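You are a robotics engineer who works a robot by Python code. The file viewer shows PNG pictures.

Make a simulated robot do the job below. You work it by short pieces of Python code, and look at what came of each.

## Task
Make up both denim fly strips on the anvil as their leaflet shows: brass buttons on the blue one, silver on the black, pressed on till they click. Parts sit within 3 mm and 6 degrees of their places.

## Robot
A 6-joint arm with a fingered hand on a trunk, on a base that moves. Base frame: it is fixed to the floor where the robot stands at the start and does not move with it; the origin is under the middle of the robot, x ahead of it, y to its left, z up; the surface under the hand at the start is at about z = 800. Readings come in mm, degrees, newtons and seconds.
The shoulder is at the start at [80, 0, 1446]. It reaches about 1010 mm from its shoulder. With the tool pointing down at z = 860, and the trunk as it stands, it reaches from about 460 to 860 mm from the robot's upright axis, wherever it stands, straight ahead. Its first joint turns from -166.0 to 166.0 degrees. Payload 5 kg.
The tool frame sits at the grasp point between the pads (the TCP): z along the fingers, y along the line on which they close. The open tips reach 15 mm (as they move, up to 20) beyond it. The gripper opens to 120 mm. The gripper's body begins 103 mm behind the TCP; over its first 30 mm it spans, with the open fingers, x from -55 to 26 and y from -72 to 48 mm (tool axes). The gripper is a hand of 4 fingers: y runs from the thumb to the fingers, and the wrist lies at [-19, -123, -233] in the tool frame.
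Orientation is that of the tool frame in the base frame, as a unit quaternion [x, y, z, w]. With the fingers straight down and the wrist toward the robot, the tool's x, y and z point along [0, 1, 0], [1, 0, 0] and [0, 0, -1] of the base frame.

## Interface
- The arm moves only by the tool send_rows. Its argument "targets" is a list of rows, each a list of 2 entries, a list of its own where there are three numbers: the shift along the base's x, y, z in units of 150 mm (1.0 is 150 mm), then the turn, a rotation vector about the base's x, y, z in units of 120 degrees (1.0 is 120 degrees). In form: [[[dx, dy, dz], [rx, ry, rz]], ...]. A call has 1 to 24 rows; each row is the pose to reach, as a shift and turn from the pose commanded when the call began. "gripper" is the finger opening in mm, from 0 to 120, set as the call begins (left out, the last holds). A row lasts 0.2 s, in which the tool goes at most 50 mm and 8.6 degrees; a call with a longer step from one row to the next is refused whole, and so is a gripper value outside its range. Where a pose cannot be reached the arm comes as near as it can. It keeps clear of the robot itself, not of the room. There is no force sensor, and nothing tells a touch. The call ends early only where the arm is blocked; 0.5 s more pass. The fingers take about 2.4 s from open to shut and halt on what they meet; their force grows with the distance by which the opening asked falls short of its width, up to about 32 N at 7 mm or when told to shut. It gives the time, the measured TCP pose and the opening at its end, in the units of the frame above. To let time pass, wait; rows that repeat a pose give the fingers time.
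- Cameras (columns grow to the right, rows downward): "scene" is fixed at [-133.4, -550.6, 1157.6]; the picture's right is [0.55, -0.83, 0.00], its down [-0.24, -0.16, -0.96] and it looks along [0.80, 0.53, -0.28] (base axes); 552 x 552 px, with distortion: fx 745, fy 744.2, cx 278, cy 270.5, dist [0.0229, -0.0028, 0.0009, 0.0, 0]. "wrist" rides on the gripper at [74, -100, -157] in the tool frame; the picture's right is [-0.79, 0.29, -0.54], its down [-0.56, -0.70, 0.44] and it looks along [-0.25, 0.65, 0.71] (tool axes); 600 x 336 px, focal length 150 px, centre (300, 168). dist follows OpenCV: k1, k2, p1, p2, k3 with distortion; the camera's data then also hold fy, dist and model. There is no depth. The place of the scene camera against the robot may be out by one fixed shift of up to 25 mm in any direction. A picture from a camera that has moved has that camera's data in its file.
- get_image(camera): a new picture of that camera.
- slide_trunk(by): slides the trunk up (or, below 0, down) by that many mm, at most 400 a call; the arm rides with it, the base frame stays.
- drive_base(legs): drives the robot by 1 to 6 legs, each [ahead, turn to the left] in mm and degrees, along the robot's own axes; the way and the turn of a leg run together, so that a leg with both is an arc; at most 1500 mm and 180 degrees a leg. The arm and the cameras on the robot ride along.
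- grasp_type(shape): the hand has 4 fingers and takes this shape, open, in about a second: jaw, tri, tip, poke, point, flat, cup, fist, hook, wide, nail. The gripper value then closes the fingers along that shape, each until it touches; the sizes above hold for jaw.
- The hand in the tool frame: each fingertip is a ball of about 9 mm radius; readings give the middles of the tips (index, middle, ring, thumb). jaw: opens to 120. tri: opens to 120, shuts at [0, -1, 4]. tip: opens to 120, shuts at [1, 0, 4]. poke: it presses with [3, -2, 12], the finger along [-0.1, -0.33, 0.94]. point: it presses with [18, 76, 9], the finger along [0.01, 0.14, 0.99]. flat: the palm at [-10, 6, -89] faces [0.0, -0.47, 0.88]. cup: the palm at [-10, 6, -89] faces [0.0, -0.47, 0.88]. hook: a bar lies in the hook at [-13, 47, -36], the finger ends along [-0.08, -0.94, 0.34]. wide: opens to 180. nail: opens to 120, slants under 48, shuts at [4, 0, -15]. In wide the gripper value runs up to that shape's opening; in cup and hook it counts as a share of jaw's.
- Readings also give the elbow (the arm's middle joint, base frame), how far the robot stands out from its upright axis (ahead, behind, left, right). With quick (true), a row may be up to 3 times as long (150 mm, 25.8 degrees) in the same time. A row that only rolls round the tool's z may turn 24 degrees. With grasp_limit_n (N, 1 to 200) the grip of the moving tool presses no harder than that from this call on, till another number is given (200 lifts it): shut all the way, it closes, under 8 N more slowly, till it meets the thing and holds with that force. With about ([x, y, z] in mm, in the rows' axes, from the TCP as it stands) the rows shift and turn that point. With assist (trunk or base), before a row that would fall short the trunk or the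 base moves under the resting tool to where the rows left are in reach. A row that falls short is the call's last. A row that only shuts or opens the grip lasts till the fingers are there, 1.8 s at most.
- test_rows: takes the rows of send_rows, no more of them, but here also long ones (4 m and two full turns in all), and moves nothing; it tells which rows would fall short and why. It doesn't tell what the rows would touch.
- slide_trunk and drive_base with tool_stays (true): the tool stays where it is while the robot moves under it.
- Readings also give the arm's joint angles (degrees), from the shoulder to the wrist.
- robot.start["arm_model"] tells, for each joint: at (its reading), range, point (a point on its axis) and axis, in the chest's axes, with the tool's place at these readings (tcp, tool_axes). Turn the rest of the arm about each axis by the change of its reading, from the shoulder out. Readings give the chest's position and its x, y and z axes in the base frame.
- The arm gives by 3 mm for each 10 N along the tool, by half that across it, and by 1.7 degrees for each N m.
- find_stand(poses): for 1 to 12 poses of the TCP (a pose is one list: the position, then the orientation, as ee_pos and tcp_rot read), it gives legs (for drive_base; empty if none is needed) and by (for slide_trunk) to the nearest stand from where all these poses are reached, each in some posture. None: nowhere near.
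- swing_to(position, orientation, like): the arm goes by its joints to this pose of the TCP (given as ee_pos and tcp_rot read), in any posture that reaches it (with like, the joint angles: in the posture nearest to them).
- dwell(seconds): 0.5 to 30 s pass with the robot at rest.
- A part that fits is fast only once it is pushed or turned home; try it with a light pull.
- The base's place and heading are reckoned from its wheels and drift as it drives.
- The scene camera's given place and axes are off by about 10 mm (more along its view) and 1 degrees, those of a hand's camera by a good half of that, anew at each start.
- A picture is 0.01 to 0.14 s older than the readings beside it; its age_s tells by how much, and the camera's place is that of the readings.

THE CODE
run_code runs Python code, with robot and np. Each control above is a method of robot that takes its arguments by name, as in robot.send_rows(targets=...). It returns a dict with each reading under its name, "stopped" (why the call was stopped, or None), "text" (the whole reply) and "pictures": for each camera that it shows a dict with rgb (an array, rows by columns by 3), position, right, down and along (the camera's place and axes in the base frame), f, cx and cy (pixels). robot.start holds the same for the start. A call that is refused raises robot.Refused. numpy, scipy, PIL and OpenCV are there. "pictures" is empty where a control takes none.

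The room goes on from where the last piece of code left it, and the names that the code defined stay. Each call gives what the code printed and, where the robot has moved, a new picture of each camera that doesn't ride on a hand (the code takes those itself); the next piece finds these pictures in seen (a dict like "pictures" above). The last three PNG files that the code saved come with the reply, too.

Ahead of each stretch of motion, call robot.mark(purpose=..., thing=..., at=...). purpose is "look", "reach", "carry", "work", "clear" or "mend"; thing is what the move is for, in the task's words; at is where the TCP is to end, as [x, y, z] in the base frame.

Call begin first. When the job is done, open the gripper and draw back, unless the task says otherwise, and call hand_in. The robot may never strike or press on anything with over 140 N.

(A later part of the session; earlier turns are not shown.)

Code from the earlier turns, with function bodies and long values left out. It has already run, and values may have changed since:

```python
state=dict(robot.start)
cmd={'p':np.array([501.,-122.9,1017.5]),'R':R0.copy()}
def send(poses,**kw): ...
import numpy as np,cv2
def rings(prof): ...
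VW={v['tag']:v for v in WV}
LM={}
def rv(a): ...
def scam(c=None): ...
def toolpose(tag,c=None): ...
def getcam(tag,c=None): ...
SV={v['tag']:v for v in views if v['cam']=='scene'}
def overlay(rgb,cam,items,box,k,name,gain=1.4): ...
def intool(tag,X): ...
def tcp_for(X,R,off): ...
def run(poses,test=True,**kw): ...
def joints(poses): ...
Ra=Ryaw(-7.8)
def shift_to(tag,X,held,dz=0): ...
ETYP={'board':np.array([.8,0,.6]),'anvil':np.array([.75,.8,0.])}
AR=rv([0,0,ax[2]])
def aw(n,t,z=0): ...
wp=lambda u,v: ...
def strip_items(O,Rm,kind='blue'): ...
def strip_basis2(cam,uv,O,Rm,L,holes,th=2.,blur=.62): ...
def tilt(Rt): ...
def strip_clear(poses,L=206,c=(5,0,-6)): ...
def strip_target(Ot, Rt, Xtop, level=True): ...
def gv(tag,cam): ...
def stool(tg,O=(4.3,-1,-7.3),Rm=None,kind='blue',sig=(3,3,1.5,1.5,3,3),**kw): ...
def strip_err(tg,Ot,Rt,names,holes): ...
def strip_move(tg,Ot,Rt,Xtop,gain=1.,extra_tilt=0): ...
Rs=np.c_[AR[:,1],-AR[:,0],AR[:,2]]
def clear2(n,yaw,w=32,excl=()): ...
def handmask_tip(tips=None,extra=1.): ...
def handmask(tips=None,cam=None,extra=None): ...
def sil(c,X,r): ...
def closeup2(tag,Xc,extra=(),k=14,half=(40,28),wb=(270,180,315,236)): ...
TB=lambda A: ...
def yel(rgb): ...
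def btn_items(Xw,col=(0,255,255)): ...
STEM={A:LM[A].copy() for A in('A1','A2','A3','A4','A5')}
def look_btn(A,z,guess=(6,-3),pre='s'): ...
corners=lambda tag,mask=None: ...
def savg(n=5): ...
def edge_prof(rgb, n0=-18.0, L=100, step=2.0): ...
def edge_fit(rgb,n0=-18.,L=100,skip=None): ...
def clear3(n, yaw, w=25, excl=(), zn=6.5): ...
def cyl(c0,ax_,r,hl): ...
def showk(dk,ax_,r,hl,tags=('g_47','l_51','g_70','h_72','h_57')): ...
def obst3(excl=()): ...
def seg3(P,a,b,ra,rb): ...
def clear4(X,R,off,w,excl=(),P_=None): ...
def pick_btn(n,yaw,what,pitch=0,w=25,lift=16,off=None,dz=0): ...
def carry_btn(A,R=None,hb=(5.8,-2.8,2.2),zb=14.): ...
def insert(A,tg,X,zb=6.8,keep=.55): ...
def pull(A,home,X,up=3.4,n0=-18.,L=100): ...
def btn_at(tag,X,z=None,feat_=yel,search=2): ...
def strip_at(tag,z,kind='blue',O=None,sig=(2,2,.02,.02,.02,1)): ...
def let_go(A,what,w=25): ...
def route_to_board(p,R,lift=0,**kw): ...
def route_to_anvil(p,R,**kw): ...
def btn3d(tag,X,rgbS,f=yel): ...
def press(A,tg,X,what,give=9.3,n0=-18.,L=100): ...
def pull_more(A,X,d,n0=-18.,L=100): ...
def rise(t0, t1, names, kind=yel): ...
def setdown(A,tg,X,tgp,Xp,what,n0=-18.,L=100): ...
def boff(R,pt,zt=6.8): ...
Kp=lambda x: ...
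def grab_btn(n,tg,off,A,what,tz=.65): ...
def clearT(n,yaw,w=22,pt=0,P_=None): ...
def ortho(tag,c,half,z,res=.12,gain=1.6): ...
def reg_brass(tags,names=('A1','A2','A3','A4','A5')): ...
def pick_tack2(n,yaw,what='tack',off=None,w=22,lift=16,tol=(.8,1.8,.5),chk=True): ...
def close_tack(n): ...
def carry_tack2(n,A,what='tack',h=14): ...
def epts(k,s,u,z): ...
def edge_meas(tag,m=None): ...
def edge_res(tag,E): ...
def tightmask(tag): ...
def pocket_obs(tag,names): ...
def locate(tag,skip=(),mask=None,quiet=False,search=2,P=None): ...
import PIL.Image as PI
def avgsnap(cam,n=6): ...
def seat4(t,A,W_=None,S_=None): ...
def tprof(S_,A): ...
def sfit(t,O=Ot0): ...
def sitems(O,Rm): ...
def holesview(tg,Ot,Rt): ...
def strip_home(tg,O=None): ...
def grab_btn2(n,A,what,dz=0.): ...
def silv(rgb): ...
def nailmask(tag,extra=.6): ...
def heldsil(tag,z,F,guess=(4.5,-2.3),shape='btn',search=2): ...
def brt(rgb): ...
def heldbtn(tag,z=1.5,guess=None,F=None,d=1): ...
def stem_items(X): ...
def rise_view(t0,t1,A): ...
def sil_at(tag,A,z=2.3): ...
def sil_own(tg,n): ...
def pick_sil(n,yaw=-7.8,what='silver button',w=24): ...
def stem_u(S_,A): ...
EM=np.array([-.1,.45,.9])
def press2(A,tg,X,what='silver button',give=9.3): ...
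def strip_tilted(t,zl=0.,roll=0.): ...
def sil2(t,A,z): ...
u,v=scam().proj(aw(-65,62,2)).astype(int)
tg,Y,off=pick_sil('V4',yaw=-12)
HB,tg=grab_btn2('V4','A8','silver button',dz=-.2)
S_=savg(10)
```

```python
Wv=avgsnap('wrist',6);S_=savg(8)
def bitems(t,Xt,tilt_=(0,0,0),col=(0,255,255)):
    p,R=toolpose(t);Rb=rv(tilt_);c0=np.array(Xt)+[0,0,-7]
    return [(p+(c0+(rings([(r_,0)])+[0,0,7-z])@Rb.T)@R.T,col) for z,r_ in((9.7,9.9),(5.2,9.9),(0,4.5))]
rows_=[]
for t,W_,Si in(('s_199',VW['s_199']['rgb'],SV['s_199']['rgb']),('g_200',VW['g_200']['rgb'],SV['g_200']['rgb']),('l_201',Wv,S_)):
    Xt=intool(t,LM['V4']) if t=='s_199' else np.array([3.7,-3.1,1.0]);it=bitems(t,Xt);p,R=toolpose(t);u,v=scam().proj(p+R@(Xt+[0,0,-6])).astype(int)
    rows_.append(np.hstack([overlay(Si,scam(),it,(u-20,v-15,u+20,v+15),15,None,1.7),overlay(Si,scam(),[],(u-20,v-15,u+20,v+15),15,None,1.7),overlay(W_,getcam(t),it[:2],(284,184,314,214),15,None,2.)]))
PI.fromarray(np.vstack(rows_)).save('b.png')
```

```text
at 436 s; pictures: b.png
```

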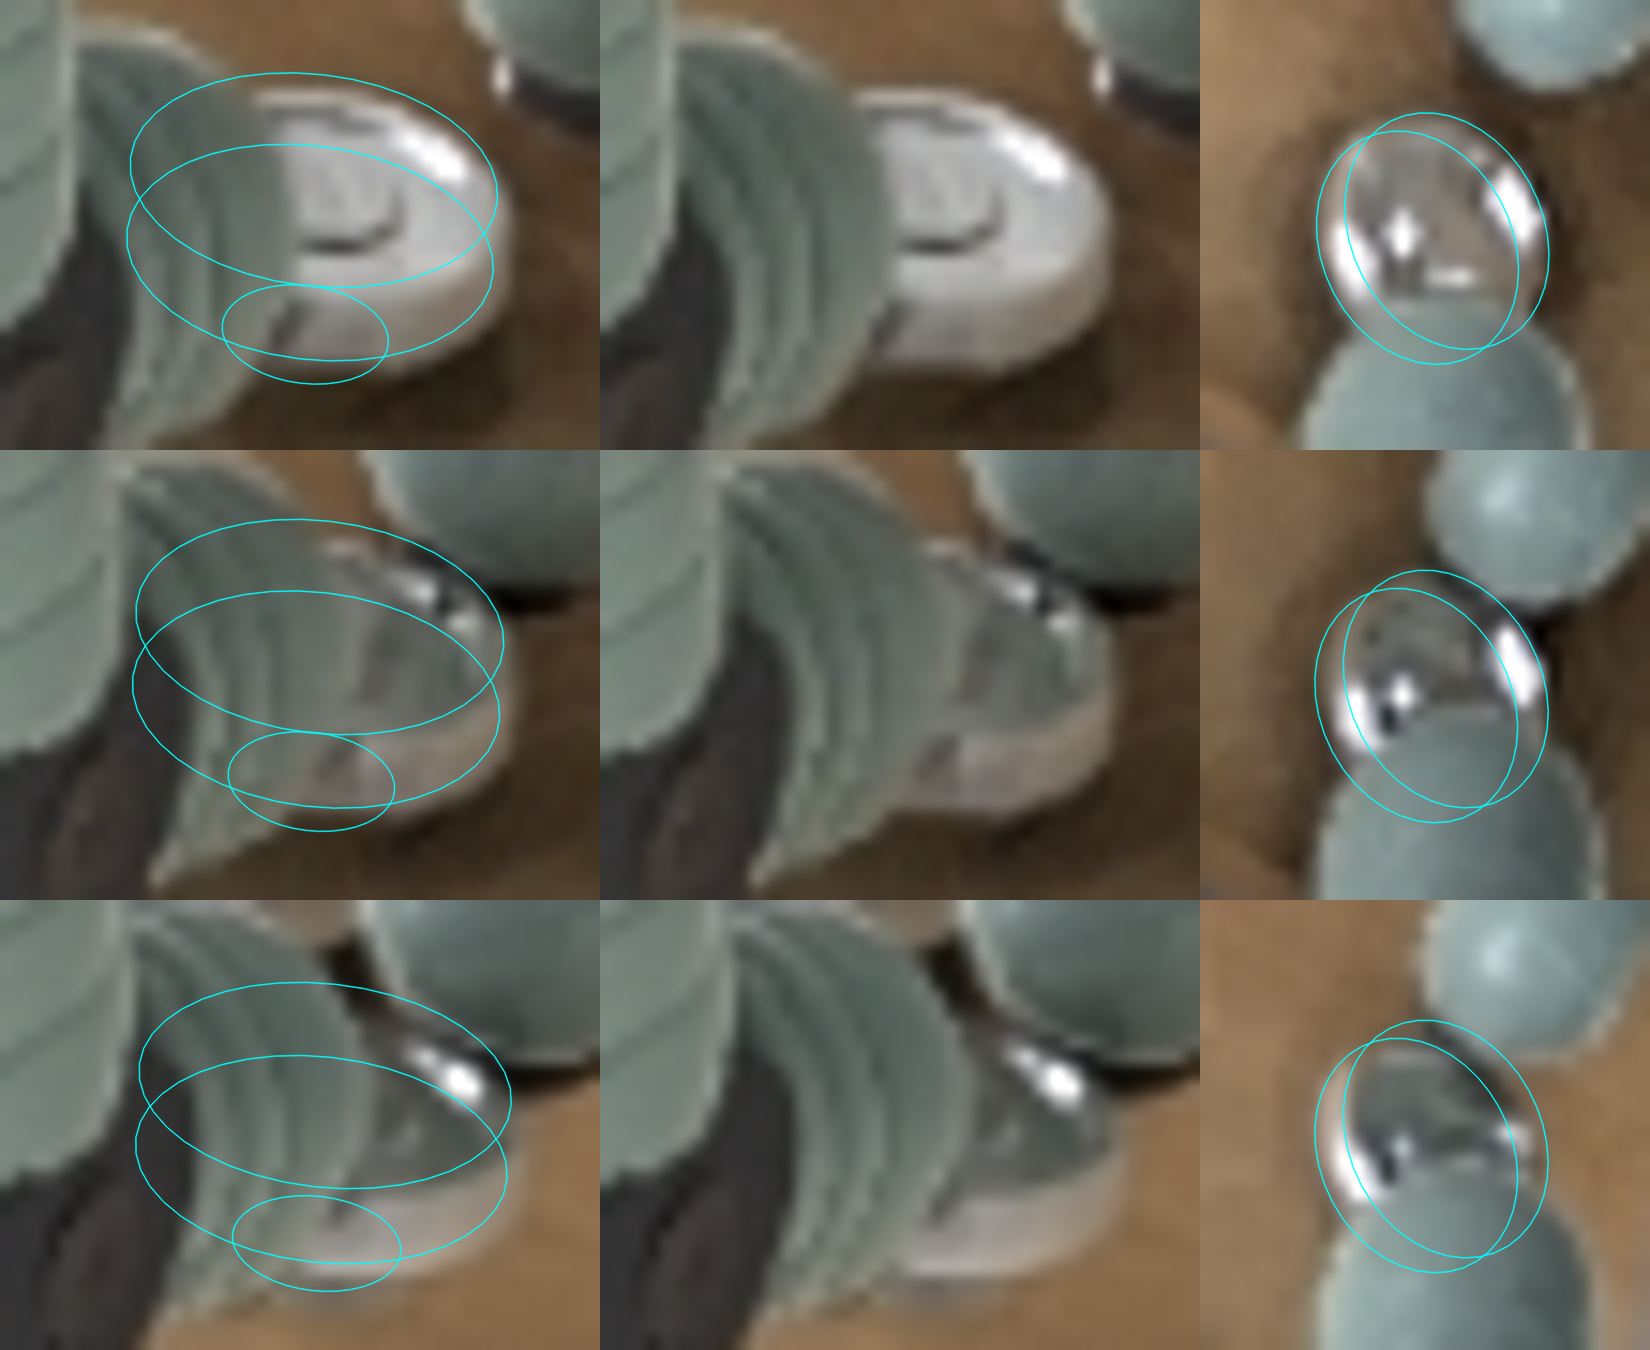

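```python
HELD=np.array([3.7,-3.2,1.2])
STEM['A8']=LM['A8']+AR@[0,-.2,0];STEM['A9']=LM['A9']+AR@[-.5,-.2,0]
def carry_sil(A):
    t=tcp_for(STEM[A]+AR@[-2,-13,15.],Ra,HELD)-ETYP['anvil']
    ps_=route_to_anvil(t,Ra);J=joints(ps_);assert J[:,4].min()>-15.5;run(ps_)
    assert state['width']>6
    return look_btn(A,HELD[2],pre='h')
tg,X=carry_sil('A8')
Wv=avgsnap('wrist',6);S_=savg(8);print(stem_u(S_,'A8'),stem_u(S_,'A9'),edge_fit(S_,-74,80))
ims=[]
for t,A,W_ in(('o_168','A6',None),('o_168','A7',None),('o_168','A8',None),(tg,'A8',Wv)):
    c=getcam(t);u,v=c.proj(LM[A]+[0,0,5]).astype(int)
    ims.append(overlay(VW[t]['rgb'] if W_ is None else W_,c,stem_items(LM[A]),(u-7,v-7,u+8,v+8),28,None,2.3))
PI.fromarray(np.hstack(ims)).save('b.png')
print(strip_tilted(tg,0),sil2(tg,'A6',2.3),sil2(tg,'A7',2.3))
```

```text
h_202 n 3 rms 0.07 p [899.91 316.23 831.06] err [-0.41  1.05  0.98] w 9.7 tips [5.1, 12.4, -14.4] [3.6, -19.0, -15.4]
  bright fit [4.08, -4.06, 1.2] 0.82 0.39
held [3.7, -3.2, 1.2] 0.82 0.39 vs stem [-2.19, -12.36, 15.08]
[0.28, 0.22, 0.02] [-0.03, -0.17, -0.36] [ 0.7 -0.1 -0.8]
[[0.79, -0.46, 2.16], [0.23, -0.46, 2.17], [-0.9, -0.45, 2.19]] ([0.72, -0.33, 2.3], np.float64(0.84)) ([-0.66, -0.64, 2.3], np.float64(0.87))
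at 441 s; pictures: scene, c_h_202.png, b.png
```

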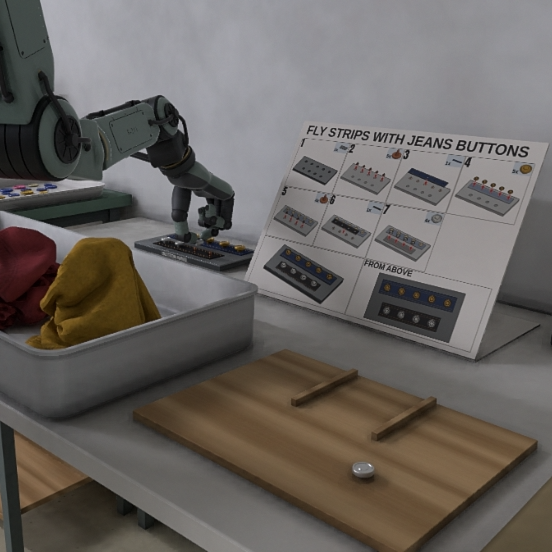

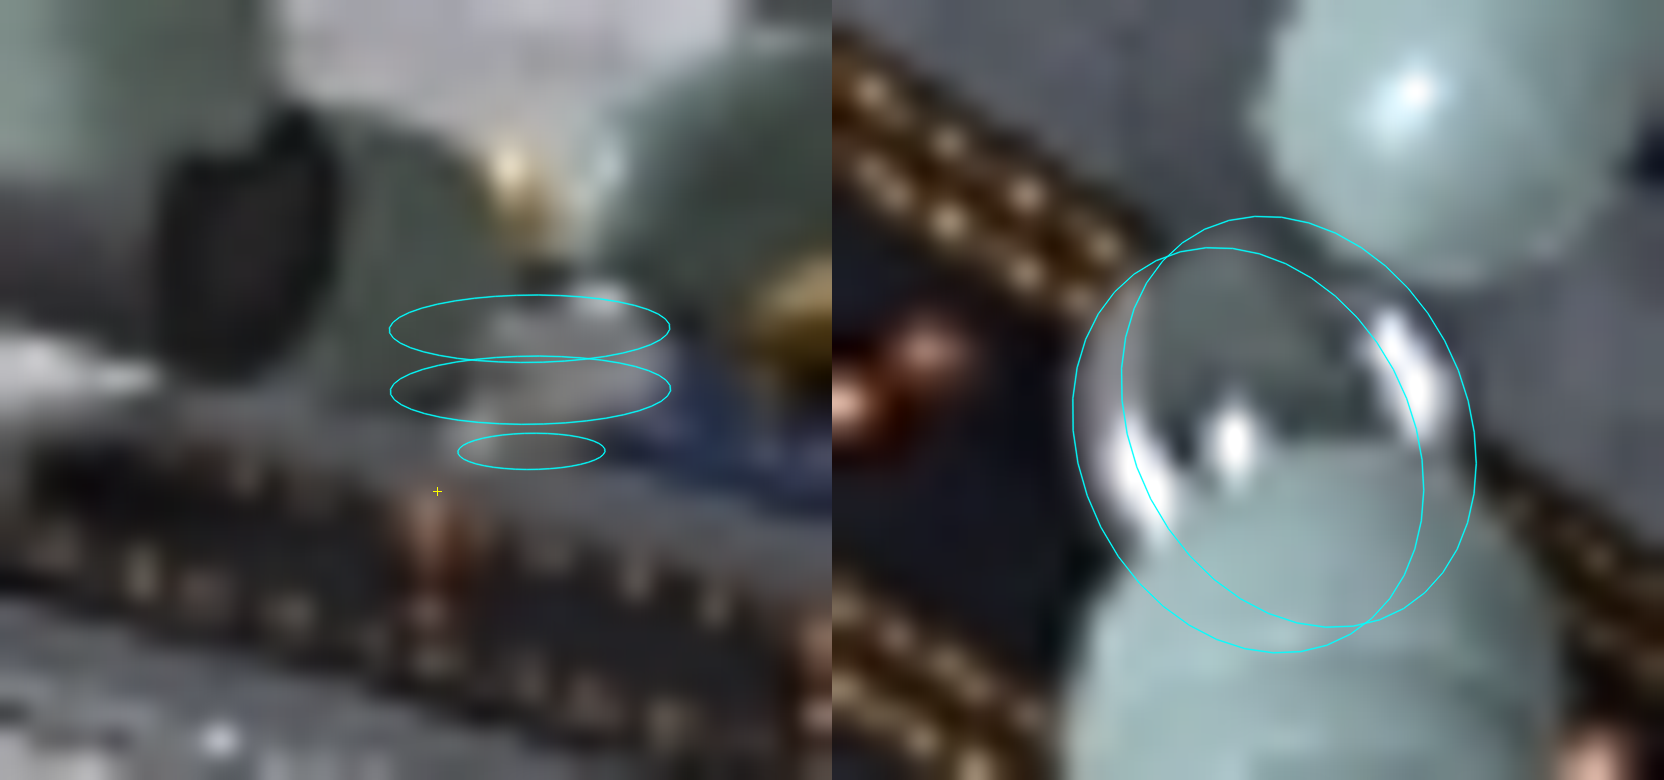

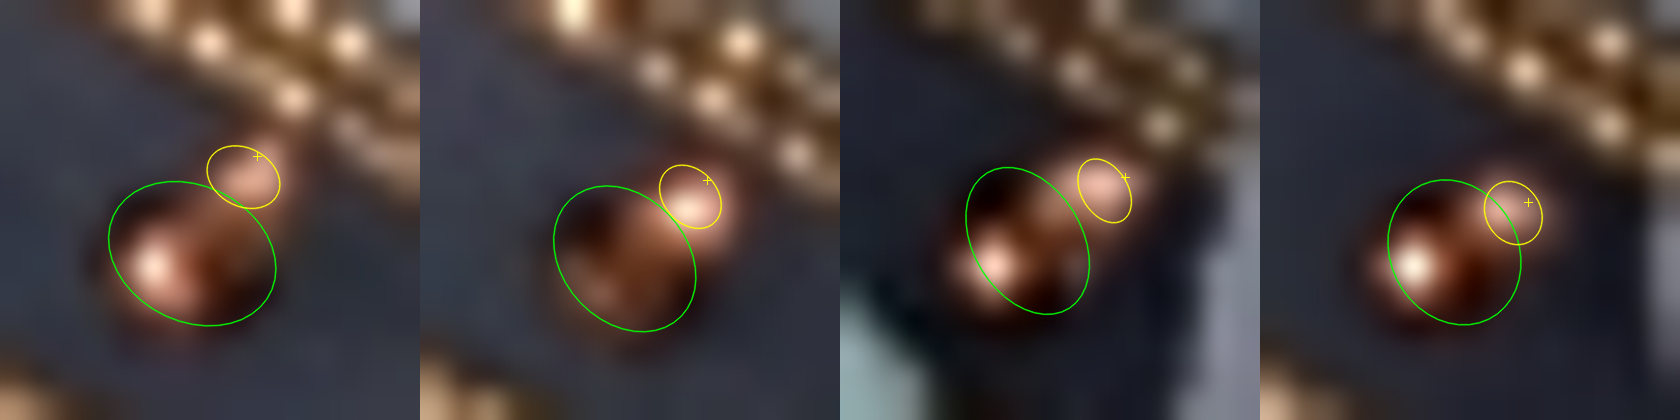

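```python
STEM['A8']=LM['A8']+AR@[.05,-.2,0]
def insert2(A,tg,X,zb=6.6,keep=.4):
    d=shift_to(tg,STEM[A]+[0,0,zb],X)+(1-keep)*(VW[tg]['err']-EM);c=cmd['p'].copy();print('step',d.round(2).tolist())
    send([(c+d*[.55,.55,.08],cmd['R']),(c+d*[1,1,.25],cmd['R']),(c+d*[1,1,.42],cmd['R']),(c+d*[1,1,.68],cmd['R']),(c+d,cmd['R'])])
    return look_btn(A,X[2],guess=X[:2])
tg,X=insert2('A8',tg,X);print(state['ee_pos'])
```

```text
step [3.71, 12.3, -8.44]
s_203 n 3 rms 0.09 p [903.95 328.25 822.45] err [-0.08  0.77  0.8 ] w 9.2 tips [5.1, 12.4, -14.4] [3.6, -19.0, -15.4]
  bright fit [4.07, -4.08, 1.2] 0.89 0.39
held [3.7, -3.2, 1.2] 0.89 0.39 vs stem [0.14, 0.1, 6.47]
[904.2, 328.3, 822.1]
at 443 s; pictures: scene, c_s_203.png
```

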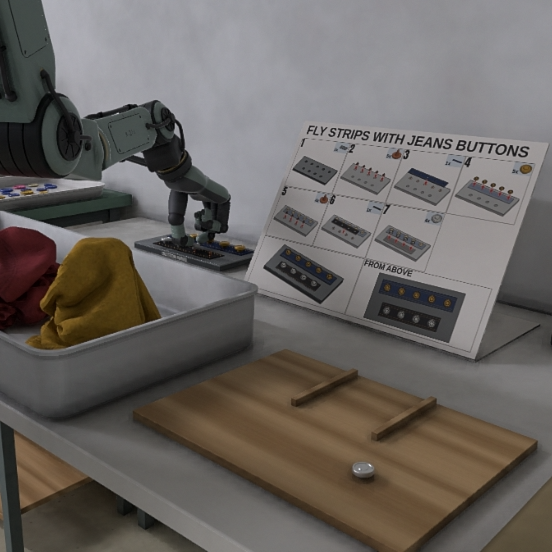

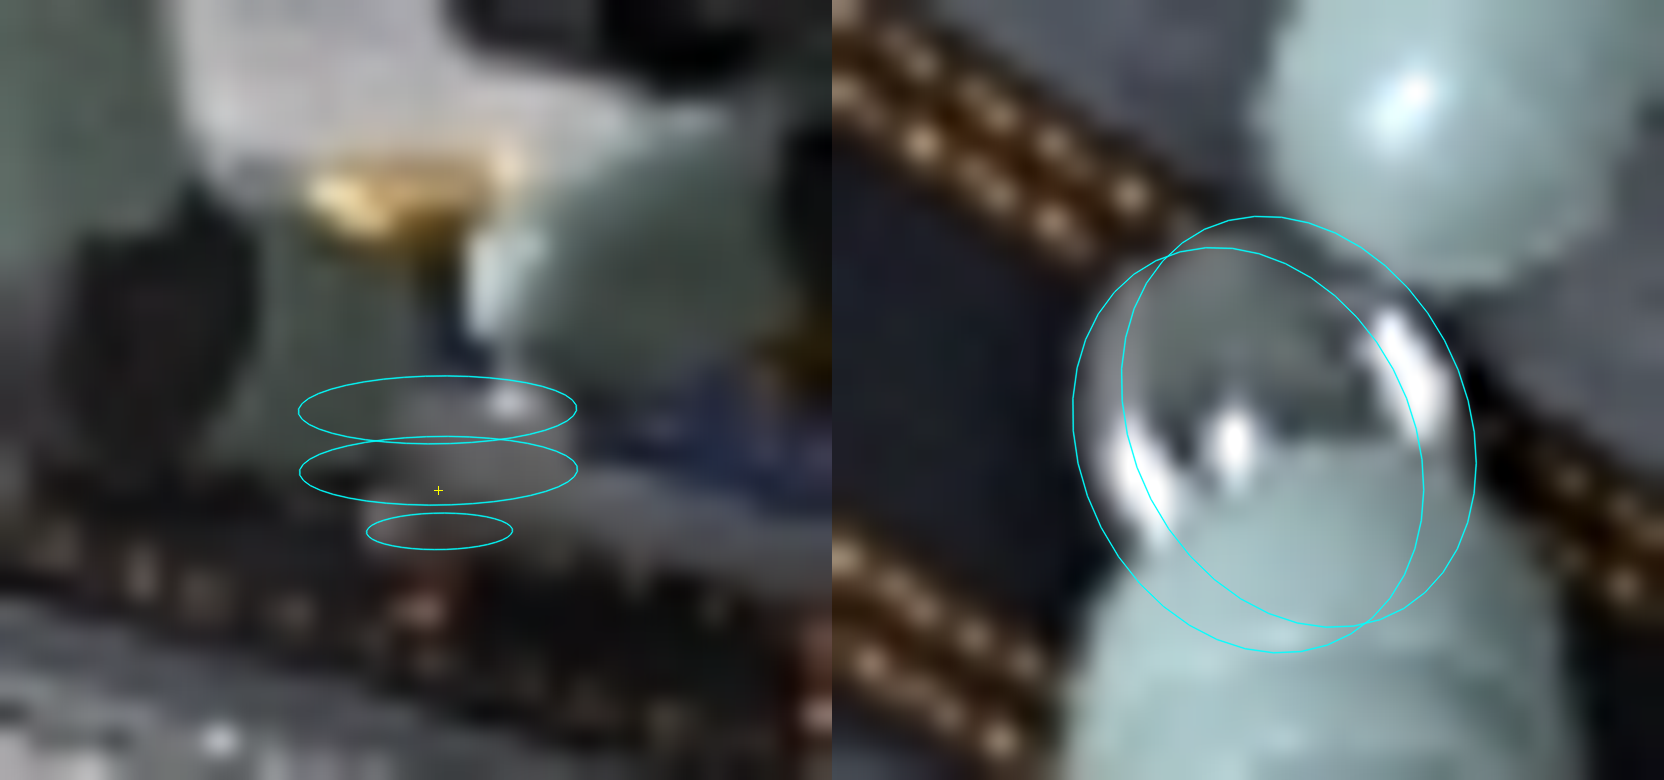

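```python
home,tgp,Xp=press2('A8',tg,X);print(home,strip_tilted(tgp,0))
```

```text
p_204 n 3 rms 0.07 p [904.71 328.06 817.37] err [ 1.65  0.27 10.3 ] w 11.5 tips [5.6, 13.0, -14.9] [3.3, -19.2, -16.6]
  bright fit [4.1, -3.99, 0.6] 0.9 0.42
held [3.7, -3.2, 0.6] 0.9 0.42 vs stem [0.92, 0.02, 2.0]
force about 33 N edge [ 0.7 -0.  -0.7] [904.2, 328.5, 815.9]
[904.  327.4 817.4] [[0.81, -0.53, 2.14], [0.26, -0.52, 2.16], [-0.86, -0.52, 2.19]]
at 444 s; pictures: scene, c_p_204.png
```

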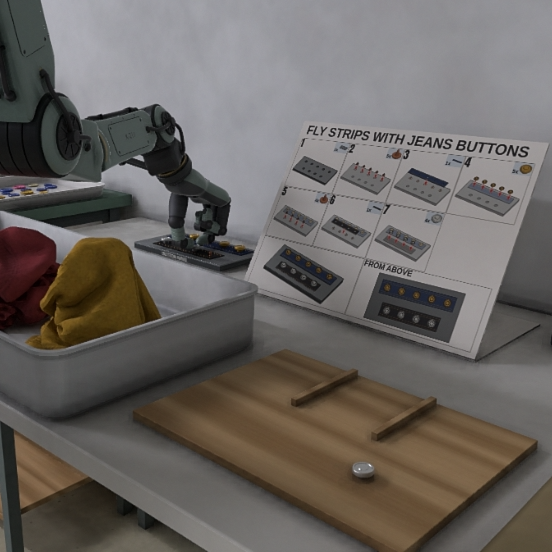

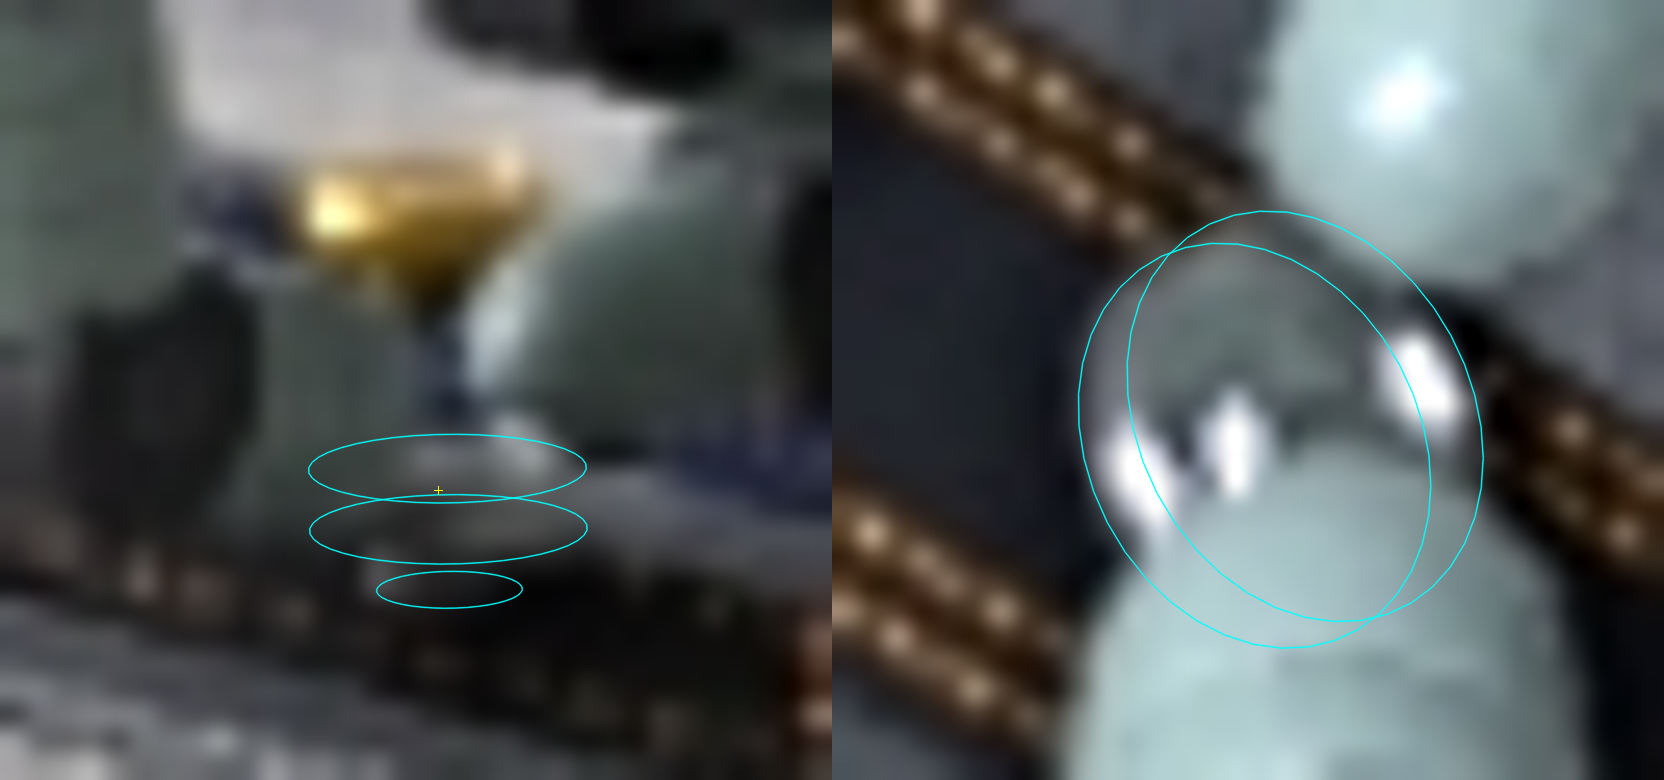

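```python
def prof(I):
    e=edge_prof(I,-74,80,1.);return np.array([np.nanmean(e[(e[:,0]<=a)&(e[:,0]>a-30),1]) for a in range(75,-70,-30)]).round(2)
X=np.array([HELD[0],HELD[1],1.1]);P0=prof(savg(3))
tg,X=pull('A8',home+[.3,.2,0],X,up=1.9,n0=-74,L=80)
print(state['ee_pos'],'rise along the strip',prof(savg(3))-P0)
rise_view(tgp,tg,'A8')
```

```text
q_205 n 3 rms 0.09 p [902.53 327.66 820.8 ] err [-1.73  0.02  1.53] w 8.7 tips [4.9, 11.9, -14.4] [2.7, -18.6, -16.2]
  bright fit [4.06, -4.11, 1.1] 0.87 0.4
held [3.7, -3.2, 1.1] 0.87 0.4 vs stem [-1.19, -0.67, 4.93]
edge [1.  0.8 0.6]
[901.7, 327.5, 819.2] rise along the strip [0.4 0.5 1.  1.3 1.1]
at 445 s; pictures: scene, c_q_205.png, o.png
```

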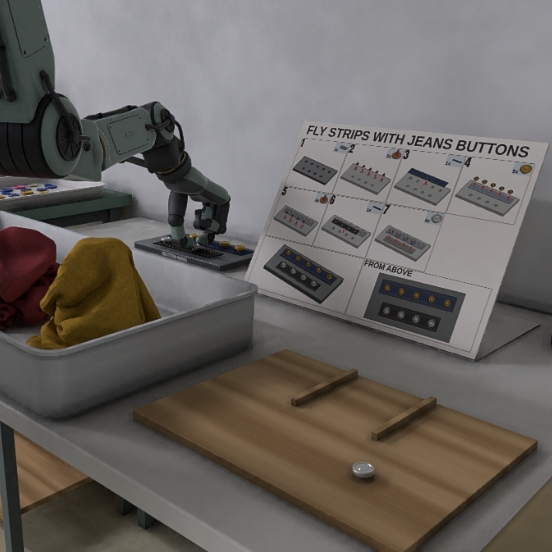

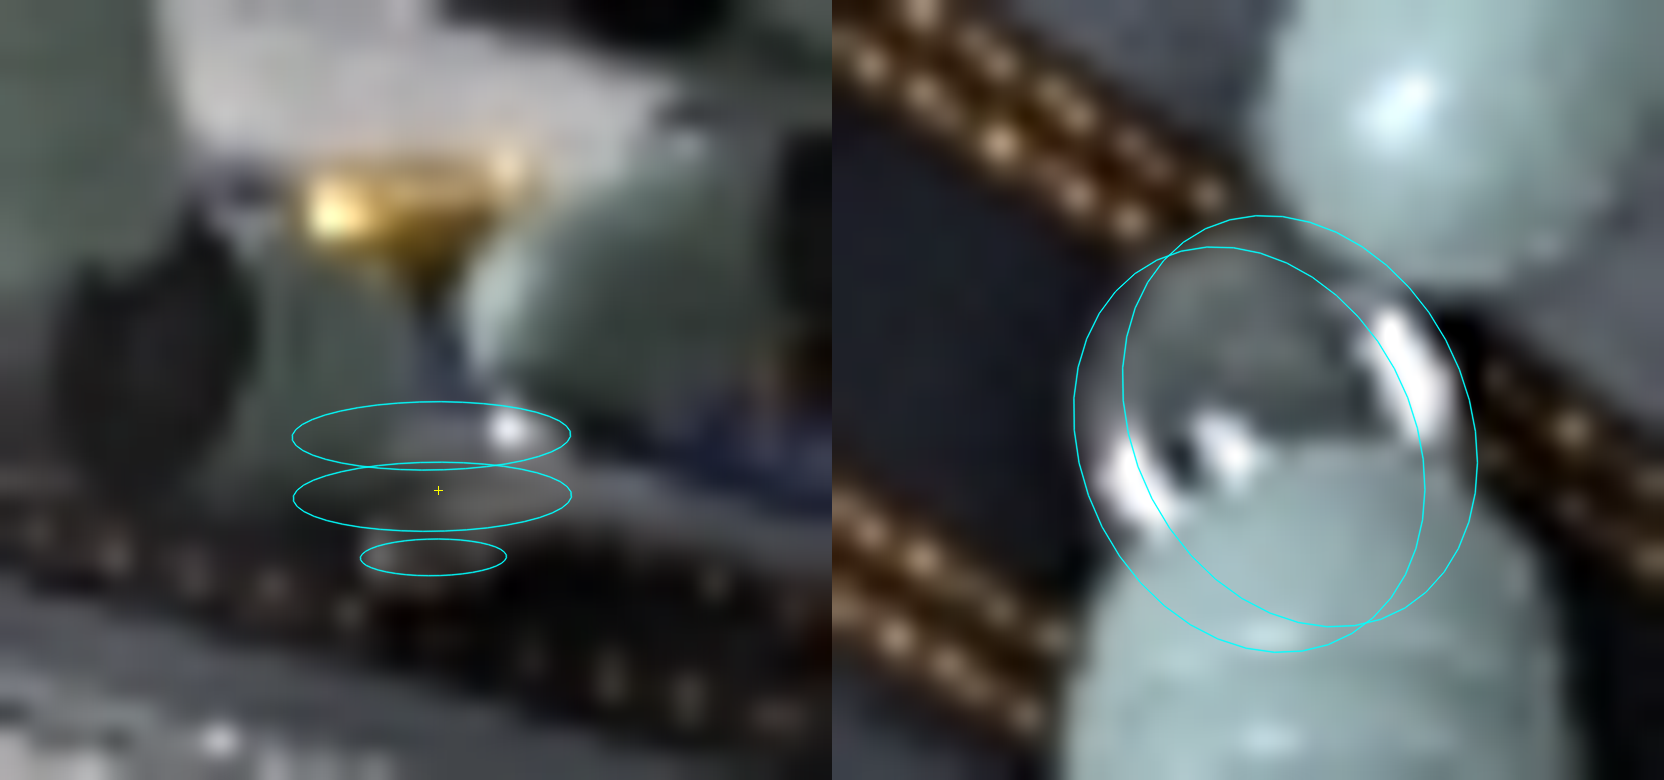

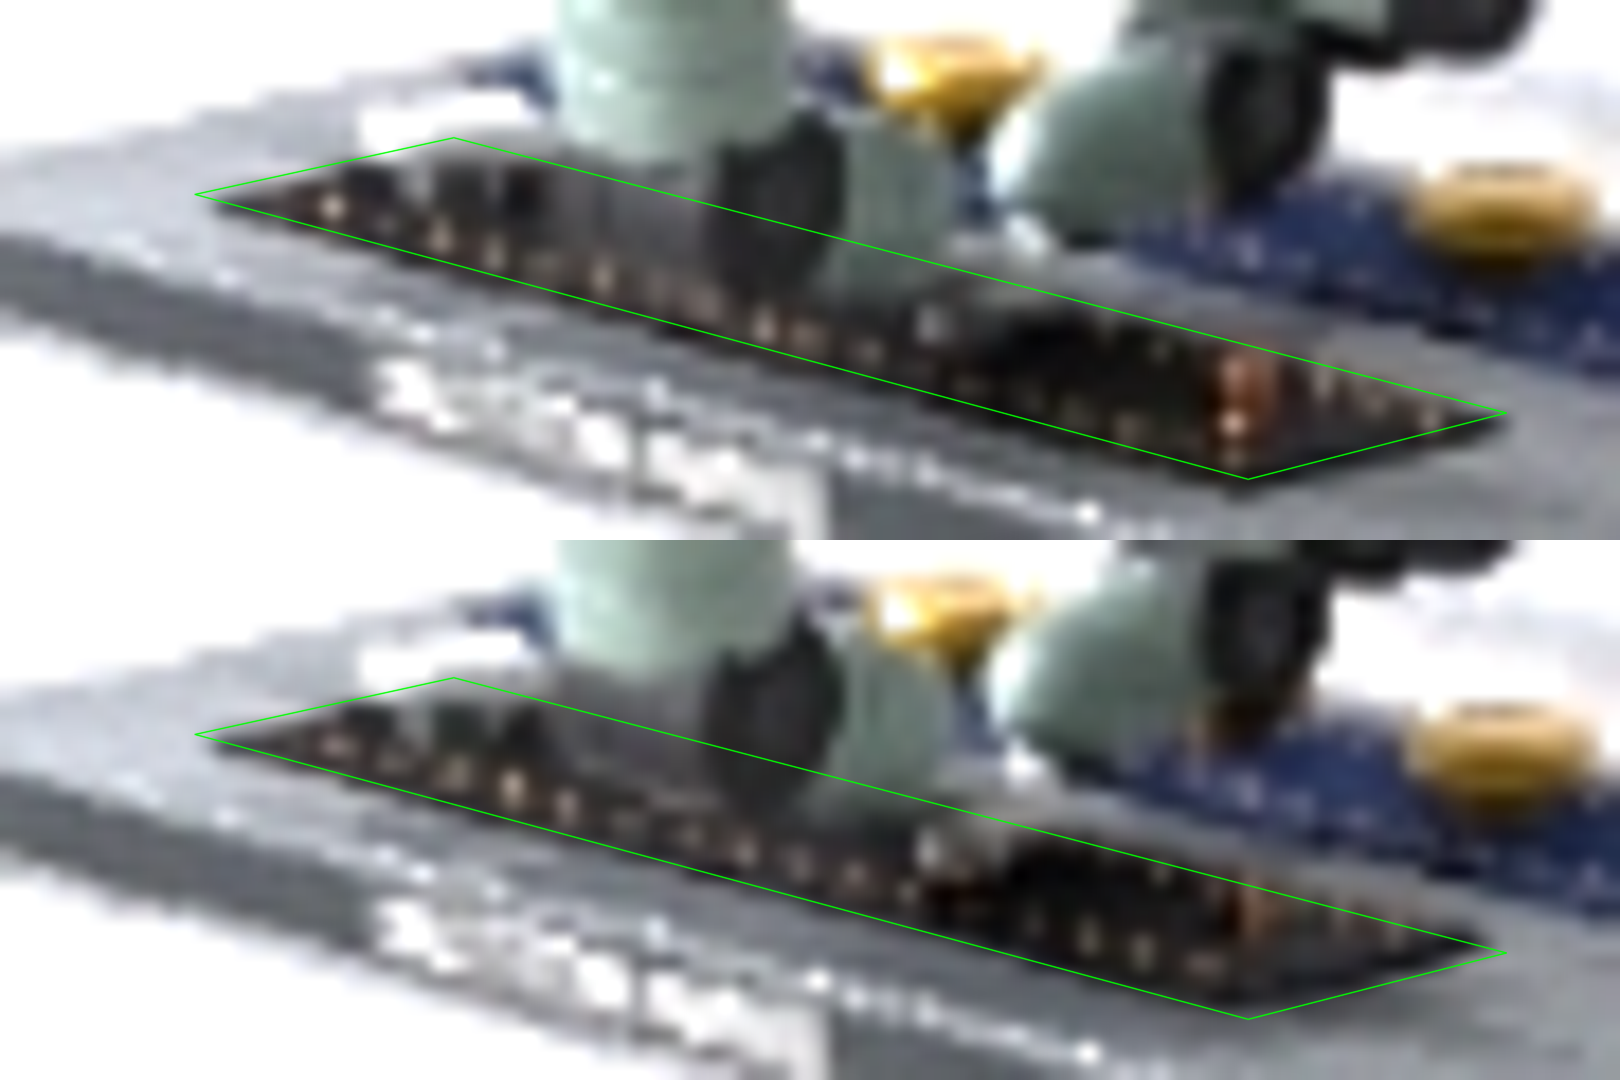

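```python
d=AR@np.array([-.3,.55,-2.5])
robot.mark(purpose='carry',thing='silver button',at=(cmd['p']+d).tolist())
send([(cmd['p']+d*[1,1,.4],cmd['R']),(cmd['p']+d,cmd['R'])]);tg,X=look_btn('A8',1.1,pre='d');print(state['ee_pos'],'rise along the strip',prof(savg(3))-P0)
rise_view(tgp,tg,'A8')
```

```text
d_206 n 3 rms 0.07 p [904.4  328.74 818.83] err [0.36 0.51 2.05] w 8.4 tips [4.9, 11.9, -14.4] [2.7, -18.6, -16.2]
  bright fit [3.68, -4.07, 1.1] 0.88 0.39
held [3.7, -3.2, 1.1] 0.88 0.39 vs stem [0.52, 0.65, 2.95]
[904.9, 327.5, 818.2] rise along the strip [ 0.2  0.1  0.2 -0.1  0.1]
at 446 s; pictures: scene, c_d_206.png, o.png
```

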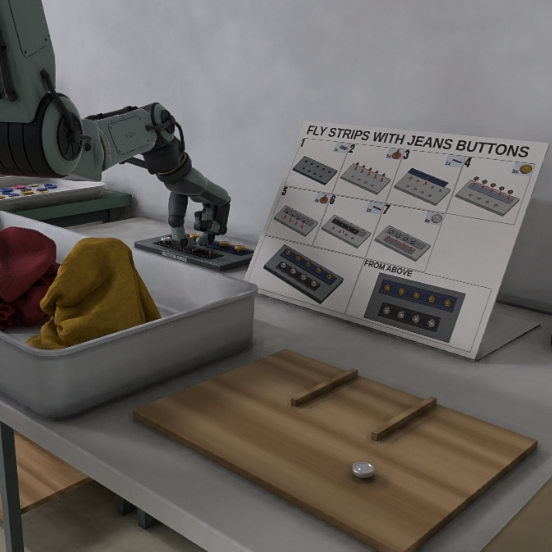

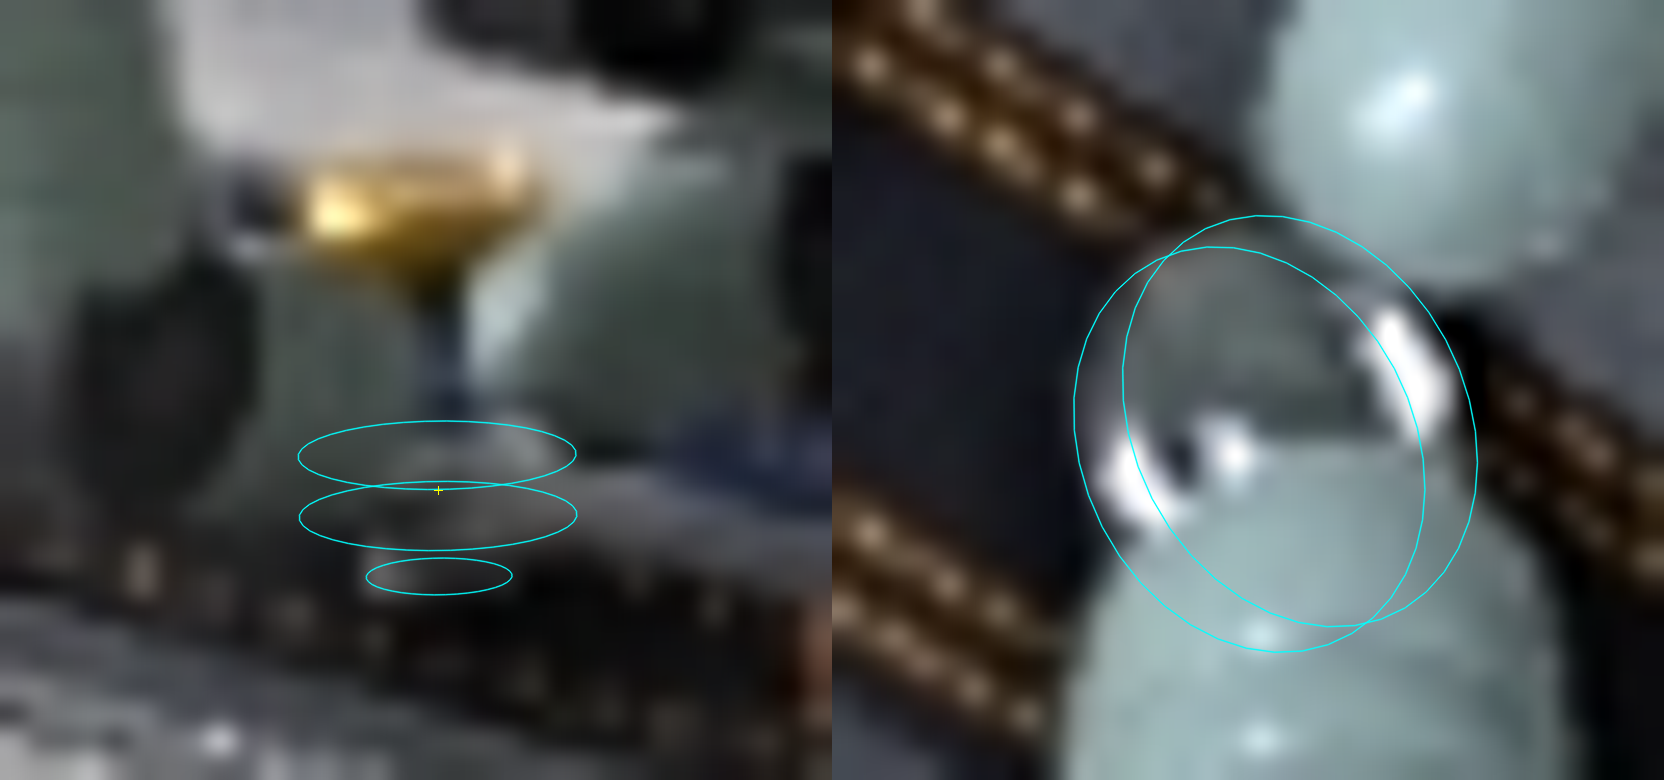

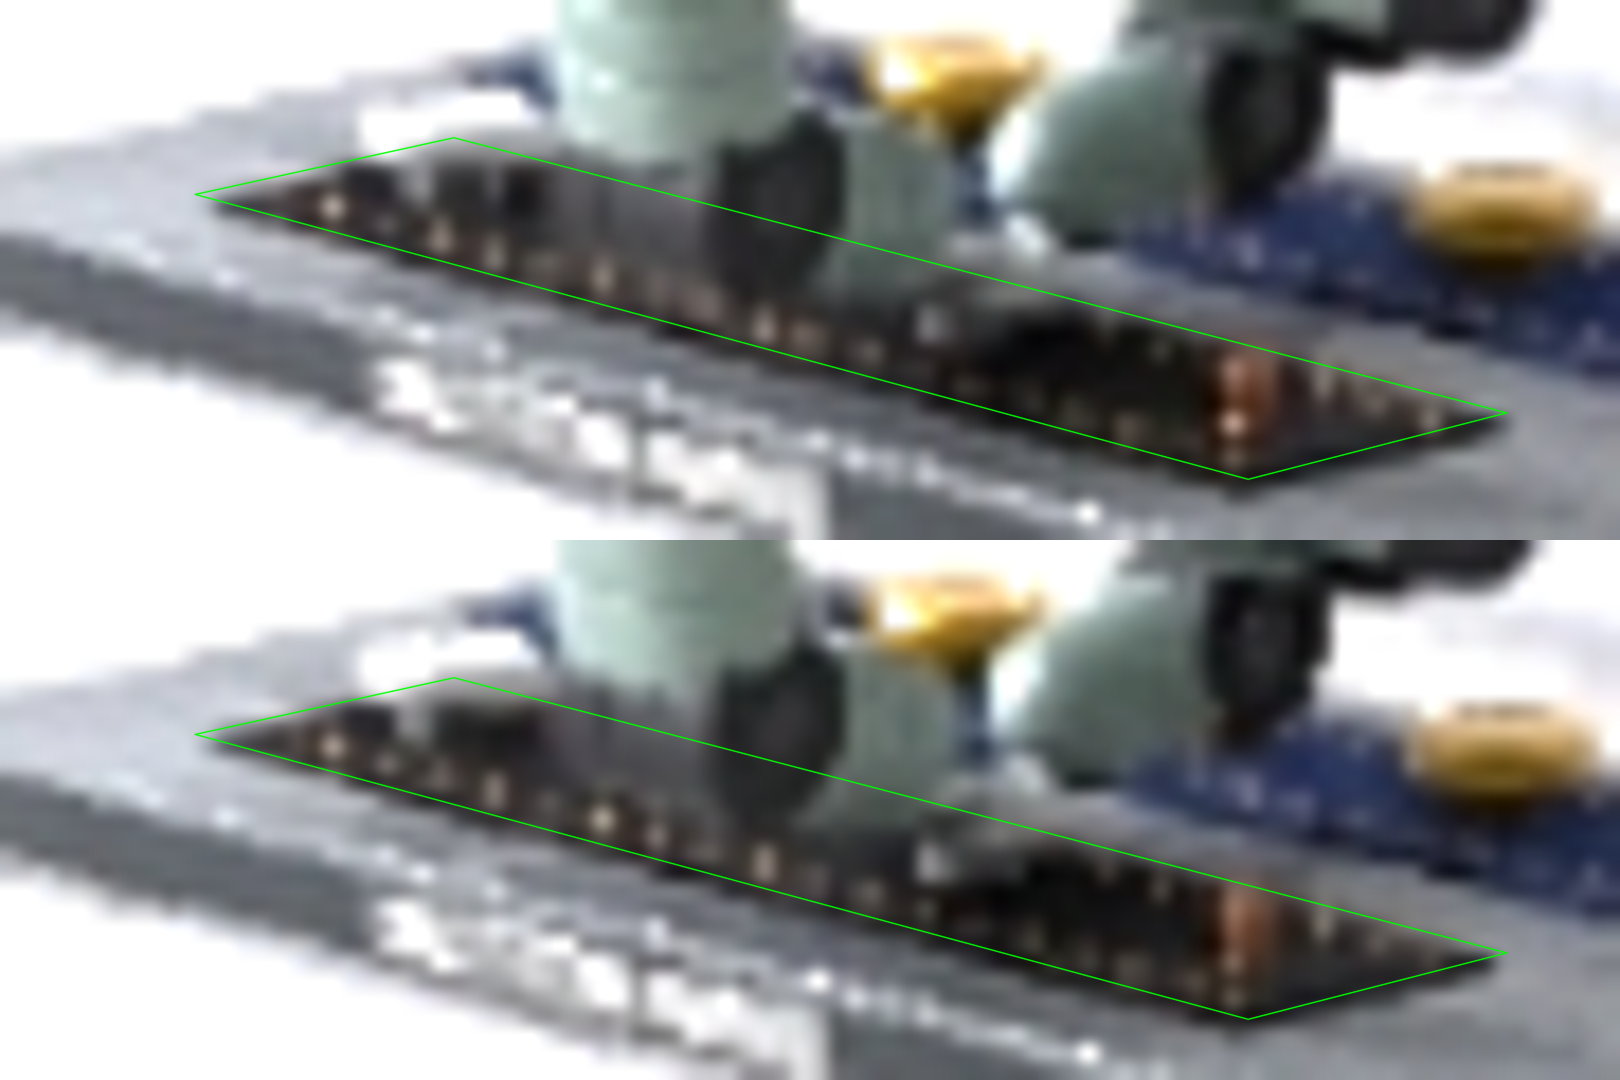

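```python
tg=let_go('A8','silver button',w=24)
S_=savg(6);print('rise along the strip',prof(S_)-P0,stem_u(S_,'A9'))
print(strip_tilted(tg,0),sil2(tg,'A6',2.3),sil2(tg,'A7',2.3),sil_at(tg,'A8',2.3))
overlay(VW[tg]['rgb'],getcam(tg),strip_items(aw(-56,0,2.2),Rs,'black')[:1]+sum([btn_items(LM[A]+[0,0,2.3])[:2] for A in('A6','A7','A8')],[]),(200,125,330,230),10,'b.png',1.6)
rise_view(tgp,tg,'A8')
```

```text
rise along the strip [0.2 0.  0.3 0.1 0.2] [-0.25, -0.26, -0.33]
[[1.1, 0.53, 2.15], [0.48, 0.53, 2.16], [-0.78, 0.54, 2.19]] ([0.78, 0.29, 2.3], np.float64(0.82)) ([-0.01, 0.16, 2.3], np.float64(0.84)) (array([-1. ,  0.3,  2.3]), np.float64(0.84), np.float64(0.52))
at 447 s; pictures: scene, b.png, o.png
```

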